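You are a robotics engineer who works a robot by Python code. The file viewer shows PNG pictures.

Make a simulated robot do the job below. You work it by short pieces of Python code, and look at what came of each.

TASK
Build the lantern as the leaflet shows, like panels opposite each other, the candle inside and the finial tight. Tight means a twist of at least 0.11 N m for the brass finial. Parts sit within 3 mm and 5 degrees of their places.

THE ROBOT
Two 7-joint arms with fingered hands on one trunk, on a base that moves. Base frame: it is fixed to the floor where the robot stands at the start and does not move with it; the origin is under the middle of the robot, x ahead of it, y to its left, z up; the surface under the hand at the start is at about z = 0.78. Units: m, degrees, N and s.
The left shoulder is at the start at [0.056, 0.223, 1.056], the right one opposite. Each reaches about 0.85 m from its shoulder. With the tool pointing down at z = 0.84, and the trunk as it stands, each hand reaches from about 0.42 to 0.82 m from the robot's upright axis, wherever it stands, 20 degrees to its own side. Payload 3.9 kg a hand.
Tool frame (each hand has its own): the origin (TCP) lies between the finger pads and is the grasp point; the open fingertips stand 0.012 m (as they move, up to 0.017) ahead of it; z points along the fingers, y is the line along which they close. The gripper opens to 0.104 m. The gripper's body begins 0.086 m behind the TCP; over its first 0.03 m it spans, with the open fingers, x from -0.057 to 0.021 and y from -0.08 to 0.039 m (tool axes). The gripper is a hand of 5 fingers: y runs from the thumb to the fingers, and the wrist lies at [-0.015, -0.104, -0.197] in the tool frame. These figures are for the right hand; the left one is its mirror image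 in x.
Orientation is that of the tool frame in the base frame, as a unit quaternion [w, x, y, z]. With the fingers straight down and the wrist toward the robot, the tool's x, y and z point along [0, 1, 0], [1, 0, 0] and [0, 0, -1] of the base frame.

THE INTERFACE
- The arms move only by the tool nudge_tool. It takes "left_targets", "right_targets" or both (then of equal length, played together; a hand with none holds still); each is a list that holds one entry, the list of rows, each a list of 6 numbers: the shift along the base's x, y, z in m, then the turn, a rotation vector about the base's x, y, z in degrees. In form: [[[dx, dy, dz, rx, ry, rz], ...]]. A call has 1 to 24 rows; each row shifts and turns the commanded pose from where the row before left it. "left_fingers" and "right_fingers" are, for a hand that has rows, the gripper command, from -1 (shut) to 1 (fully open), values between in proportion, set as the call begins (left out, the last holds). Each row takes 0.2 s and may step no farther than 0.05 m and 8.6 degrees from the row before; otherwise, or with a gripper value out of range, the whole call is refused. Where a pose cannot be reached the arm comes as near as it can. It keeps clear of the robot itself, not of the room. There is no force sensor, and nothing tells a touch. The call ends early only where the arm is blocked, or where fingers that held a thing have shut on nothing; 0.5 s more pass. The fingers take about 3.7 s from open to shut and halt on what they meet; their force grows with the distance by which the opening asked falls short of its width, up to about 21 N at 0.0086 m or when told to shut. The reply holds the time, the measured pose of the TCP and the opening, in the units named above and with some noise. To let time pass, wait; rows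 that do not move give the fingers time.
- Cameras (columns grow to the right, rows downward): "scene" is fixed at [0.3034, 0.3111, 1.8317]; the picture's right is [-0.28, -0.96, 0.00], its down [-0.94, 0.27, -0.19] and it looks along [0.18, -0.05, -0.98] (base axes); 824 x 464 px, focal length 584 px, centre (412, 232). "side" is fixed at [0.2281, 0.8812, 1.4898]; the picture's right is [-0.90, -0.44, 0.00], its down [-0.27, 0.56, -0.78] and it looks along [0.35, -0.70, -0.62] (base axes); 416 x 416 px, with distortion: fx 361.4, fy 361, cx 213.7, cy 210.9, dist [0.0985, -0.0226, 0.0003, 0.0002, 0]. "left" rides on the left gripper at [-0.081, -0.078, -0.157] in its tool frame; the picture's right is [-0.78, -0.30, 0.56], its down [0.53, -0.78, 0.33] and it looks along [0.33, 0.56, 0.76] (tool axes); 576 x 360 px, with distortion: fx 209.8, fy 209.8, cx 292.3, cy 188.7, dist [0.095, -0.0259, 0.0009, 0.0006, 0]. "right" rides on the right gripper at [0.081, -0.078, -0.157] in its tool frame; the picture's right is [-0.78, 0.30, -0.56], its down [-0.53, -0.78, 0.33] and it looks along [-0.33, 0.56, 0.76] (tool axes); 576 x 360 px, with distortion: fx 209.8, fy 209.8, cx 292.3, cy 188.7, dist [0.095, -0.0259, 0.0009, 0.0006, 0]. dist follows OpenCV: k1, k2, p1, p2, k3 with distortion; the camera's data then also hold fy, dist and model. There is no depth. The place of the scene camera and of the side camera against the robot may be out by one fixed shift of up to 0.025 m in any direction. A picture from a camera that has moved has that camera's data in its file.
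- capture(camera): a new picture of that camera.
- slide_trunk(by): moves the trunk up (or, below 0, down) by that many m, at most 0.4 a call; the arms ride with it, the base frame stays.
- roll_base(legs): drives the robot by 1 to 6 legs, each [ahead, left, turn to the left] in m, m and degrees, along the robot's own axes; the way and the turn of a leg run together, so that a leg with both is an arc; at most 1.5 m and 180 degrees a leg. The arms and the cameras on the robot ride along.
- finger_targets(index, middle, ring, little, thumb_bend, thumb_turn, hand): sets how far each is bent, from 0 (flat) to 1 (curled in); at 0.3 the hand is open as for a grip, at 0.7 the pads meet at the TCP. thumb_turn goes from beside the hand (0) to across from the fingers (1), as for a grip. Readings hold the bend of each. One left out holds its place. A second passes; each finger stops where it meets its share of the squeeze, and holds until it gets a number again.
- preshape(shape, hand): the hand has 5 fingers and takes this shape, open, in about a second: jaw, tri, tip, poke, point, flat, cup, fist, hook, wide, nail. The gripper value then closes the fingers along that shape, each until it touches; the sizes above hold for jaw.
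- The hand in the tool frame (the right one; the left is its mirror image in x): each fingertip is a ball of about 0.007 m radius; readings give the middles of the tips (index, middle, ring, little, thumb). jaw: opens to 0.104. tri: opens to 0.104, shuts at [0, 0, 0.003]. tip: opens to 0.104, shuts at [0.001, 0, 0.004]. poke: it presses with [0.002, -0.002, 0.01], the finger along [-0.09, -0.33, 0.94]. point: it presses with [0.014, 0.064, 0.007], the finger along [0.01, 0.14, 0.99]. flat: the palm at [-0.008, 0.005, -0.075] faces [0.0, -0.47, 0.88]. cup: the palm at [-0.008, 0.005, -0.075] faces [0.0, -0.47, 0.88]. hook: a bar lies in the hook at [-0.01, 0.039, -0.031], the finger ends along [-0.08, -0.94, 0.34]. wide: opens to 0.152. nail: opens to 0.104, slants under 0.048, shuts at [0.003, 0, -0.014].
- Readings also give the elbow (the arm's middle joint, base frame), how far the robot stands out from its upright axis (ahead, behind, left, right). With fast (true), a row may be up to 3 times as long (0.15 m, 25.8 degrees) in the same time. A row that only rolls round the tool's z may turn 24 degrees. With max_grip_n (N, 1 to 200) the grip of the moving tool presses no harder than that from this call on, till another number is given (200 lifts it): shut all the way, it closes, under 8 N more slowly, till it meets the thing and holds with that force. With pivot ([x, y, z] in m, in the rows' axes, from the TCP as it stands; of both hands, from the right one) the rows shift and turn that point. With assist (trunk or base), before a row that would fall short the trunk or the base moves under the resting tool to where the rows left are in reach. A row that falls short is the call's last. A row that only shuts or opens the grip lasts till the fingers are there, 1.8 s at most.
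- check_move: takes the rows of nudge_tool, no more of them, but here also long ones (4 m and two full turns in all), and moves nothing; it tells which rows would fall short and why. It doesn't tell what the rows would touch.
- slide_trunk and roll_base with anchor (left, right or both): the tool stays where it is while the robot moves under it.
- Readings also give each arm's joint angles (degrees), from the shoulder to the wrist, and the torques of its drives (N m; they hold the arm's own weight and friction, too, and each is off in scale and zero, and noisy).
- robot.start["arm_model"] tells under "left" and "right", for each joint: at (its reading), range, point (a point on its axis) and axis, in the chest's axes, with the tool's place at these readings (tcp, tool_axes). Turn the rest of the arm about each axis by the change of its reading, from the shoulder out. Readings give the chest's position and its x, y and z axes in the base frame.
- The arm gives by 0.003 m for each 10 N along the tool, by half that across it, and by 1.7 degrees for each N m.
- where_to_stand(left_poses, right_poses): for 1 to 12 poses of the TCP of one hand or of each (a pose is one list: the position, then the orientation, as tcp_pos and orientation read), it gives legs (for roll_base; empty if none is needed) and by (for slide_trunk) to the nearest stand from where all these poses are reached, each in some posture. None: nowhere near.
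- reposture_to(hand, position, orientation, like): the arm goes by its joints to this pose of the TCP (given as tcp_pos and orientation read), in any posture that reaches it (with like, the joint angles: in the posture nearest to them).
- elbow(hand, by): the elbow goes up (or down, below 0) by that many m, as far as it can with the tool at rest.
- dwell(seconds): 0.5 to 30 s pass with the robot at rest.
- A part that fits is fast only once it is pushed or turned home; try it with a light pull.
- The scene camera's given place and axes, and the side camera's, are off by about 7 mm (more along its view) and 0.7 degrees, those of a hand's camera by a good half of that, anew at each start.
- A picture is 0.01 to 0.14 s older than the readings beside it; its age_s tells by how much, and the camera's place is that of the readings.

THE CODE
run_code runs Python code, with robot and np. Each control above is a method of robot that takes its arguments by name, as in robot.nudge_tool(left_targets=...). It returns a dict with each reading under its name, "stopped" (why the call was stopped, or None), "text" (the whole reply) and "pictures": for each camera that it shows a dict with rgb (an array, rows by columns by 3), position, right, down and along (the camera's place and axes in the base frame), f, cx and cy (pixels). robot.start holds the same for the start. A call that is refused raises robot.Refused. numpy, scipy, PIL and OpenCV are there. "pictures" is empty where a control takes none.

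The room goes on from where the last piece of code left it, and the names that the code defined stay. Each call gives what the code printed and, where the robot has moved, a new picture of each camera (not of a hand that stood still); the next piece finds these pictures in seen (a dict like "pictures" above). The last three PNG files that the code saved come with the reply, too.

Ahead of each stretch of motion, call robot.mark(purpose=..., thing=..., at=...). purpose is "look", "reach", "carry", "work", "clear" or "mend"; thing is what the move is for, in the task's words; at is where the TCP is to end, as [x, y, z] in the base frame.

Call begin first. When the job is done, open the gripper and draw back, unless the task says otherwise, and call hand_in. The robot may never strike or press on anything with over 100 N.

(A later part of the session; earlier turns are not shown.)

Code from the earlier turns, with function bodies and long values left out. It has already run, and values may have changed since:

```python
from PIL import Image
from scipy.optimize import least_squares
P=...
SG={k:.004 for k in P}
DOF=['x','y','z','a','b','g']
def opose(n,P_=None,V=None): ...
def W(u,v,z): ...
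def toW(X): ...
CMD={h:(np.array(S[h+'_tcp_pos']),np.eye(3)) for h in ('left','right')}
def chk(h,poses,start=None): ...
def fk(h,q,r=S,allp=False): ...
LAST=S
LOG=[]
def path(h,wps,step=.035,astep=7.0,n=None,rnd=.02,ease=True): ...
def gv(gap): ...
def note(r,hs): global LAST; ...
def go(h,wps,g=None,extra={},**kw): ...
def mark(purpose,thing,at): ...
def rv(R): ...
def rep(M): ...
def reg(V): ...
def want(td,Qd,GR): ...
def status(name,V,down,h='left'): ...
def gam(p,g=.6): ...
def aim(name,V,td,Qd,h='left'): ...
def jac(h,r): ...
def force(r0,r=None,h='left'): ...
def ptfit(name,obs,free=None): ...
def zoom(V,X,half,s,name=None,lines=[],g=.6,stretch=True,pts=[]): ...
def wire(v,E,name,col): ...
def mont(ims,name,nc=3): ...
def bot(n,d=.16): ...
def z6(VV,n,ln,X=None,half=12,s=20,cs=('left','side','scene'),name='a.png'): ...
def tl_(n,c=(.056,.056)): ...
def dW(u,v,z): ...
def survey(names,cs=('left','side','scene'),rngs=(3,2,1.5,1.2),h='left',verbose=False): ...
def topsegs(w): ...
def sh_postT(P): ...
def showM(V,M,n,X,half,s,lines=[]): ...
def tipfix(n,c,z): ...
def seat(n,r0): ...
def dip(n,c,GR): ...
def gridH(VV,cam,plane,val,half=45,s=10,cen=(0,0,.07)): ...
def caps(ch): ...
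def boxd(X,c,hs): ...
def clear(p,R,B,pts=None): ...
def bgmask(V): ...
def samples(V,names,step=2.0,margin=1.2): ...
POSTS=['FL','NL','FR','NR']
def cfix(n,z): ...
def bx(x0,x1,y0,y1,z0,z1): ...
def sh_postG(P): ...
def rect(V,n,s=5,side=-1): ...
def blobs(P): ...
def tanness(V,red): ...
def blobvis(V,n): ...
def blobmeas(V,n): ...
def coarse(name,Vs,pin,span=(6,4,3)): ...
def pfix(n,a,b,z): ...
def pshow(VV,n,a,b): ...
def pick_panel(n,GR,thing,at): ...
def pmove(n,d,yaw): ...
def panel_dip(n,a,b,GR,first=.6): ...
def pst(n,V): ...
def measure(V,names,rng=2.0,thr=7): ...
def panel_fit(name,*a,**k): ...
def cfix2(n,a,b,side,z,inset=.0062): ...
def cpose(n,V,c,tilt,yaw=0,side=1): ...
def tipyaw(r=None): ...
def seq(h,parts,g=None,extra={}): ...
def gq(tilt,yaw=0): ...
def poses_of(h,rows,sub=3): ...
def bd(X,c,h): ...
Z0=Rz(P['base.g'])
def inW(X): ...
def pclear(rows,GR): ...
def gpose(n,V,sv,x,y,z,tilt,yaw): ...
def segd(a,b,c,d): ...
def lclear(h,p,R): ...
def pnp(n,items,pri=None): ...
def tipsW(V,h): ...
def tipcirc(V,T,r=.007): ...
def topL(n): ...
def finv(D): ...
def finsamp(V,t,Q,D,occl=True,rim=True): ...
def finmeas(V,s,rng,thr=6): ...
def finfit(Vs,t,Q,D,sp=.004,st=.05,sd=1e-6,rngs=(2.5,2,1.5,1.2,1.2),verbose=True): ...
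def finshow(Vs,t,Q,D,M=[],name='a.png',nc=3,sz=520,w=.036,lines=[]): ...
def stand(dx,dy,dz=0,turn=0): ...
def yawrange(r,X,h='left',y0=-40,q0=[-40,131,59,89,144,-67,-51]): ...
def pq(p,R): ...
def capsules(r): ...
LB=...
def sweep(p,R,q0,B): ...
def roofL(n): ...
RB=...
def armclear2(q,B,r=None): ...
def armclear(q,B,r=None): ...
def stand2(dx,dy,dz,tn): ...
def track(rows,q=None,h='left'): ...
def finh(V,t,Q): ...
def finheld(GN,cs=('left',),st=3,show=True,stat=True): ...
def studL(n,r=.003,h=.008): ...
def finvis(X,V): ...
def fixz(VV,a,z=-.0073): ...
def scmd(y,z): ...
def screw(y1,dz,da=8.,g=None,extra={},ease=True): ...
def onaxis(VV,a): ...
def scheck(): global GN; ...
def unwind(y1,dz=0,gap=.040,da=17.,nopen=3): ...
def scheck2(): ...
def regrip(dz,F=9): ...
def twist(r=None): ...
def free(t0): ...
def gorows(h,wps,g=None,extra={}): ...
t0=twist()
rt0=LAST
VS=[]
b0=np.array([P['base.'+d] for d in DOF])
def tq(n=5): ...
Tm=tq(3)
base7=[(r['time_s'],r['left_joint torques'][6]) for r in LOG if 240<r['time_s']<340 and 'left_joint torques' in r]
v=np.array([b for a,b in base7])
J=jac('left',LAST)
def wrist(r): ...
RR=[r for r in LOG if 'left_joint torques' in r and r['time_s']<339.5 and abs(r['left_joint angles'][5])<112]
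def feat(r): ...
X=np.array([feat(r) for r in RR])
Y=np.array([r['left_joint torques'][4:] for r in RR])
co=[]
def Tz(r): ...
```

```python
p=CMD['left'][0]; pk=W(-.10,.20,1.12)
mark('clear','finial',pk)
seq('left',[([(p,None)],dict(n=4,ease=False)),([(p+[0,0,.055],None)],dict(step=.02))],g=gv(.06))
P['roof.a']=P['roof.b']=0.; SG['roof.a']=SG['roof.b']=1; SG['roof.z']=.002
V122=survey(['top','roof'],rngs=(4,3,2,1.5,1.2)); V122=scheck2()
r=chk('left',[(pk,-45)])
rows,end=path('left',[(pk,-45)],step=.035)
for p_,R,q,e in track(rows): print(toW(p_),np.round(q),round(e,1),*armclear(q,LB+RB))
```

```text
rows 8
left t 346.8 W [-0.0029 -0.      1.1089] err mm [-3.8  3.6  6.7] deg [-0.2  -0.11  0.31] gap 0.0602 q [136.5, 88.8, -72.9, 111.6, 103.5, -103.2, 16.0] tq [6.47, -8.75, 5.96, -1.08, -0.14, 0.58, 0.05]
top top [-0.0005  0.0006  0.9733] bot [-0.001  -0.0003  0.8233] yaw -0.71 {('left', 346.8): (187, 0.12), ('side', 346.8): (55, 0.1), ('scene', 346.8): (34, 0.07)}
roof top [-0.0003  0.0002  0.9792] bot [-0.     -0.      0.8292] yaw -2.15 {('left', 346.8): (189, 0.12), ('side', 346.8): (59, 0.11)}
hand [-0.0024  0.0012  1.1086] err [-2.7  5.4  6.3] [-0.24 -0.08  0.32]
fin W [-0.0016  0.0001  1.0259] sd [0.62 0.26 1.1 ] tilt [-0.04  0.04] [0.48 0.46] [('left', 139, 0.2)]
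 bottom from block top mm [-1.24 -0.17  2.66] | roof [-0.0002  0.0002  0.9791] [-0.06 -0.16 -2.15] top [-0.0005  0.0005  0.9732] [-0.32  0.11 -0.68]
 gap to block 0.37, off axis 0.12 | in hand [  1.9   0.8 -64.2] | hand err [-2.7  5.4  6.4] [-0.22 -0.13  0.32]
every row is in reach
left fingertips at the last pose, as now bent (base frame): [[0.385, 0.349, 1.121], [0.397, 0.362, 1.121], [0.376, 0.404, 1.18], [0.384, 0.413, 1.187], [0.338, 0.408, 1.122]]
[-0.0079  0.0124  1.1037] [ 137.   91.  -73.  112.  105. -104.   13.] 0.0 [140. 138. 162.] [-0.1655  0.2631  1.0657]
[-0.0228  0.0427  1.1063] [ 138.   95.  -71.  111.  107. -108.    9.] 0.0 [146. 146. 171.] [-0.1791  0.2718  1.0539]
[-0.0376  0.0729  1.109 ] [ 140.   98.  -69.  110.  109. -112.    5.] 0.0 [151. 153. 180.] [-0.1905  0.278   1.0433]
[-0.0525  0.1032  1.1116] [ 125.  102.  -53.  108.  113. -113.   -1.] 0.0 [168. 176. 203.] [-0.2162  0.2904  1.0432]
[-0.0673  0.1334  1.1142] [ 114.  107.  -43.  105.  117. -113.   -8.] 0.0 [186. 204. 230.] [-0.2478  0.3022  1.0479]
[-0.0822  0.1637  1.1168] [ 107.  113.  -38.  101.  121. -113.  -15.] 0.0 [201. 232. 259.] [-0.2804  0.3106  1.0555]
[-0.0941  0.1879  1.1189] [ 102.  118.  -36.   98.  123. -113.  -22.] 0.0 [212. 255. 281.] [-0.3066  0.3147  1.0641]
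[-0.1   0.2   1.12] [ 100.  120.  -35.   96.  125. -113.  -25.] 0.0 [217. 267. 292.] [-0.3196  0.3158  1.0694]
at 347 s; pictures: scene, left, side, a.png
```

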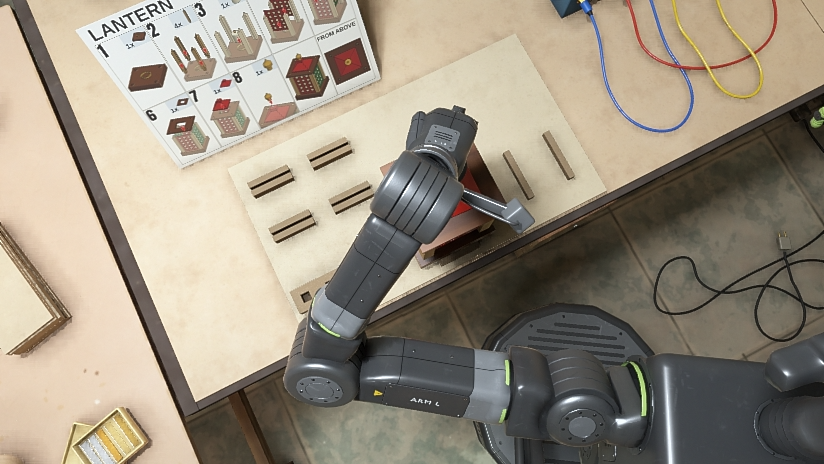

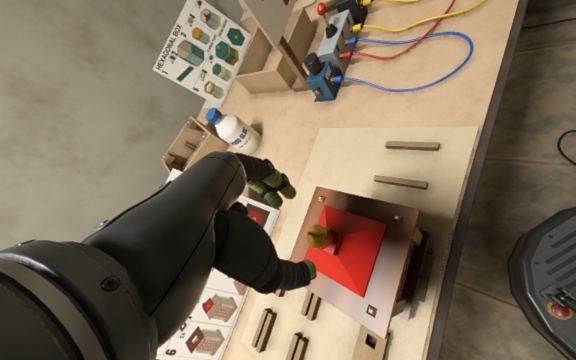

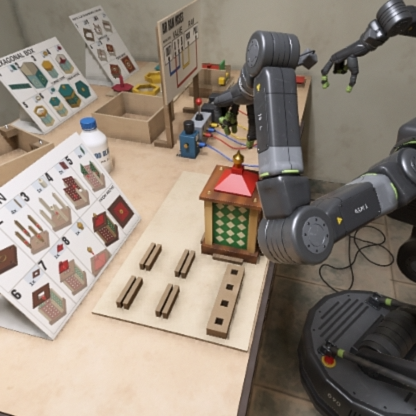

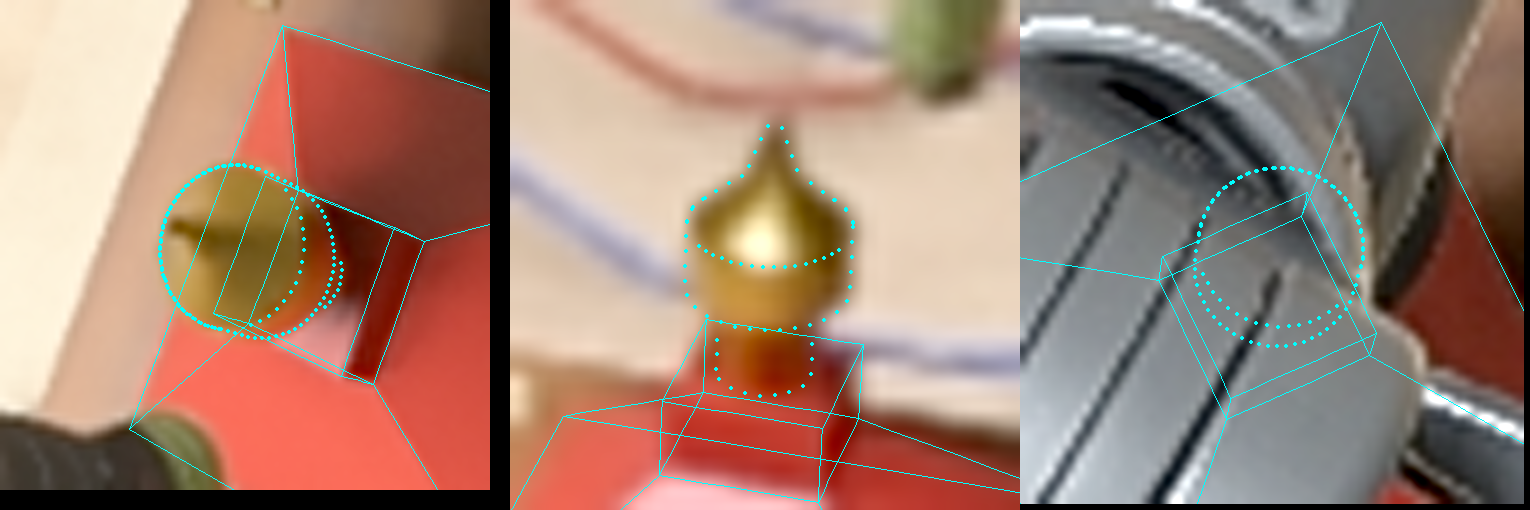

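```python
pk=W(-.05,.22,1.09); mark('clear','finial',pk)
rows,end=path('left',[(pk,-30)],step=.035); c=robot.check_move(left_targets=[rows]); print(c['text'][:80])
if c['text'].startswith('every row'):
    go('left',[(pk,-30)],step=.035,g=1)
    V123=survey(['top','roof','base']+POSTS+['GL','RN'],rngs=(3,2,1.5,1.2)); print(rv(Z0.T@opose('roof')[1]),rv(Z0.T@opose('top')[1]),np.array([P['base.'+d] for d in DOF])-b0)
    t=opose('top')[0]
    mont([zoom(V123['scene'],t,95,4),zoom(V123['left'],t-[0,0,.04],126,3)],'a.png',2)
    A=robot.start['pictures']['scene']['rgb']; B=V123['scene']['p']['rgb']; Image.fromarray(np.r_[A,B]).save('b.png')
```

```text
every row is in reach
left fingertips at the last pose, as now bent (base frame)
left t 349.5 W [-0.0538  0.2226  1.0946] err mm [-4.2  1.8  4.6] deg [-0.14 -0.21  0.26] gap 0.098 q [115.5, 113.5, -45.8, 96.0, 106.8, -114.5, -16.3] tq [-1.81, -5.13, 5.16, 0.42, 0.23, 0.61, 0.07]
top top [-0.0005  0.0004  0.9726] bot [-0.0001 -0.0002  0.8226] yaw -0.57 {('left', 349.5): (174, 0.07), ('side', 349.5): (38, 0.1), ('scene', 349.5): (186, 0.13)}
roof top [-0.0011  0.0012  0.9802] bot [-0.001   0.0013  0.8302] yaw -2.12 {('left', 349.5): (144, 0.15), ('side', 349.5): (12, 0.27), ('scene', 349.5): (171, 0.16)}
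base top [0.    0.    0.812] bot [0.    0.    0.662] yaw 0.0 {('left', 349.5): (71, 0.11), ('side', 349.5): (42, 0.17), ('scene', 349.5): (78, 0.06)}
FL top [0.0553 0.0561 0.9635] bot [0.0558 0.0558 0.8135] yaw -90.08 {('left', 349.5): (60, 0.13), ('side', 349.5): (22, 0.17), ('scene', 349.5): (7, 0.1)}
NL top [-0.0562  0.0561  0.9629] bot [-0.0565  0.0563  0.8129] yaw -0.18 {('left', 349.5): (55, 0.12), ('side', 349.5): (23, 0.14), ('scene', 349.5): (17, 0.16)}
FR top [ 0.0549 -0.0554  0.9652] bot [ 0.0556 -0.0558  0.8152] yaw -179.12 {('scene', 349.5): (3, 0.05)}
NR top [-0.0566 -0.0549  0.9639] bot [-0.0567 -0.055   0.8139] yaw 89.14 {('left', 349.5): (51, 0.1), ('scene', 349.5): (18, 0.13)}
GL top [-0.0004  0.0563  0.9624] bot [-0.0001  0.0568  0.8124] yaw -91.07 {('left', 349.5): (37, 0.11), ('side', 349.5): (41, 0.09)}
RN top [-0.0559  0.0001  0.9618] bot [-0.0563  0.0001  0.8118] yaw -0.02 {('left', 349.5): (32, 0.08), ('scene', 349.5): (7, 0.13)}
hand [-0.0529  0.2245  1.0949] err [-2.5  4.2  4.9] [-0.09 -0.24  0.21]
[ 0.0423 -0.021  -2.1445] [-0.1938 -0.1692 -0.5919] [ 0.0003 -0.0003 -0.0014 -0.0012  0.002  -0.0263]
at 349 s; pictures: scene, left, side, a.png, b.png
```

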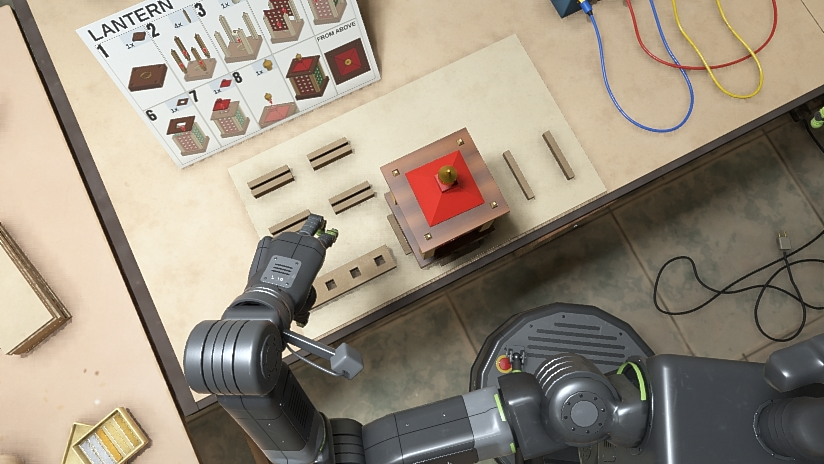

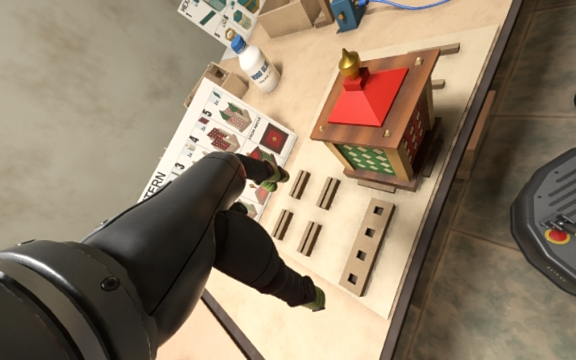

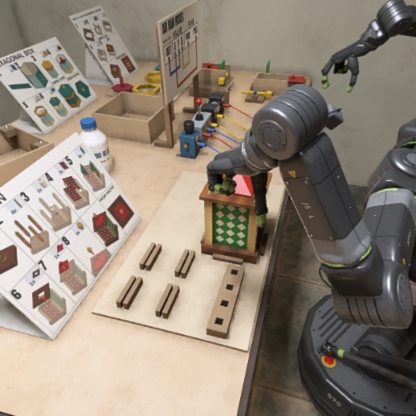

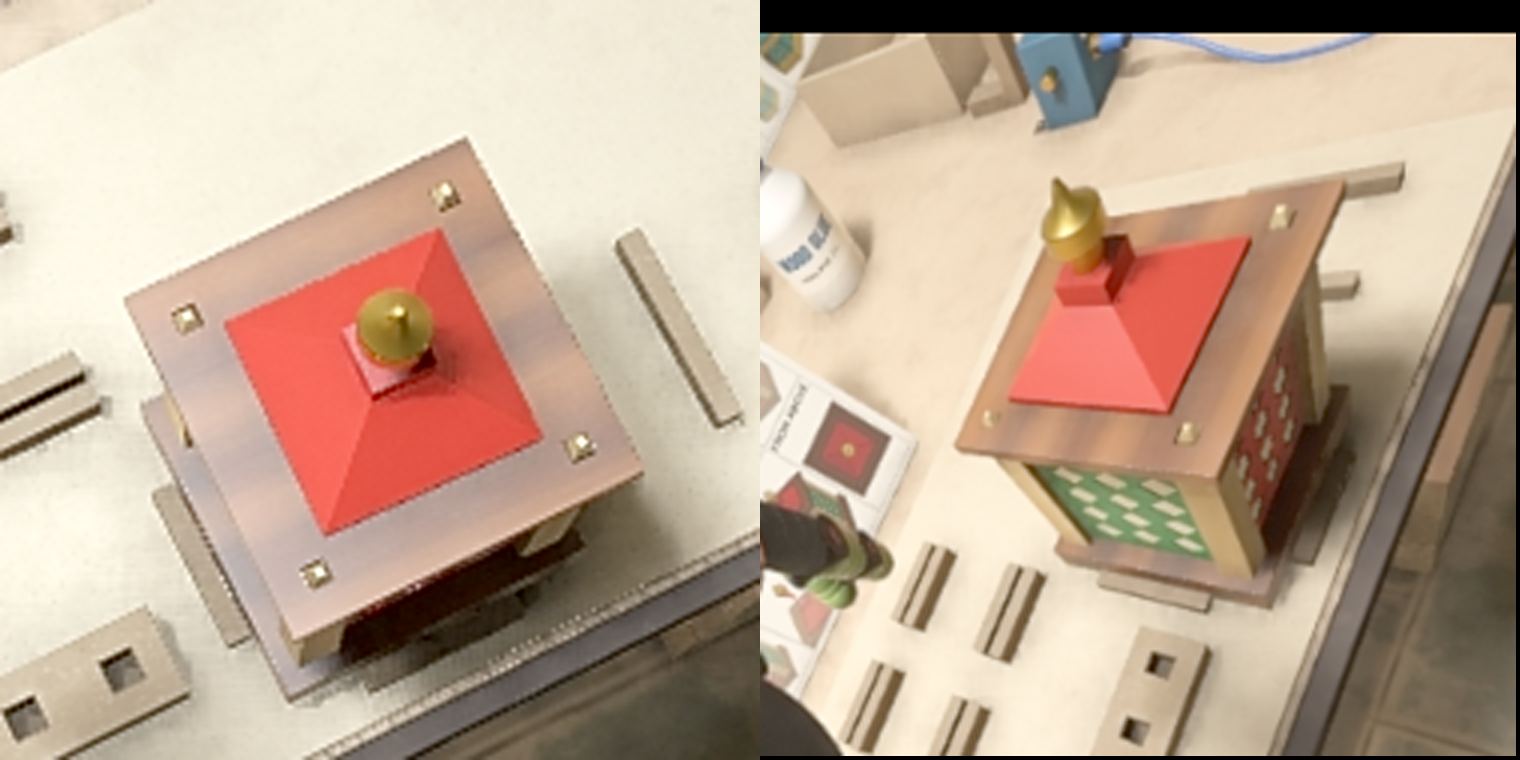

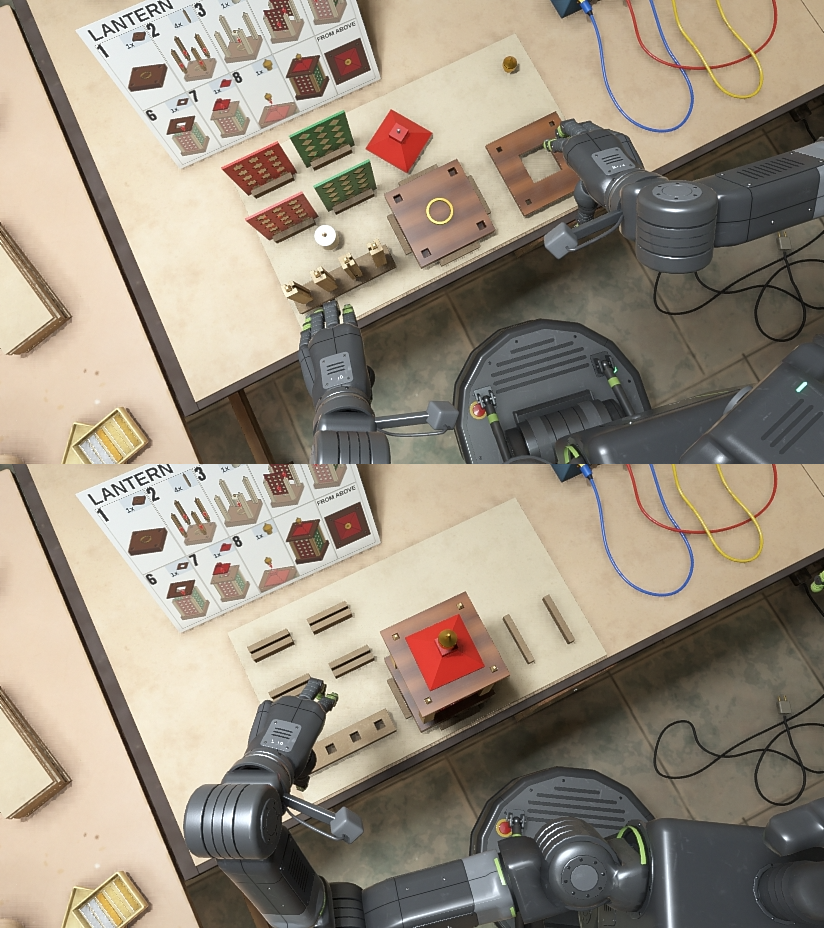

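Request:
hand_in()

```text
Handed in.
```

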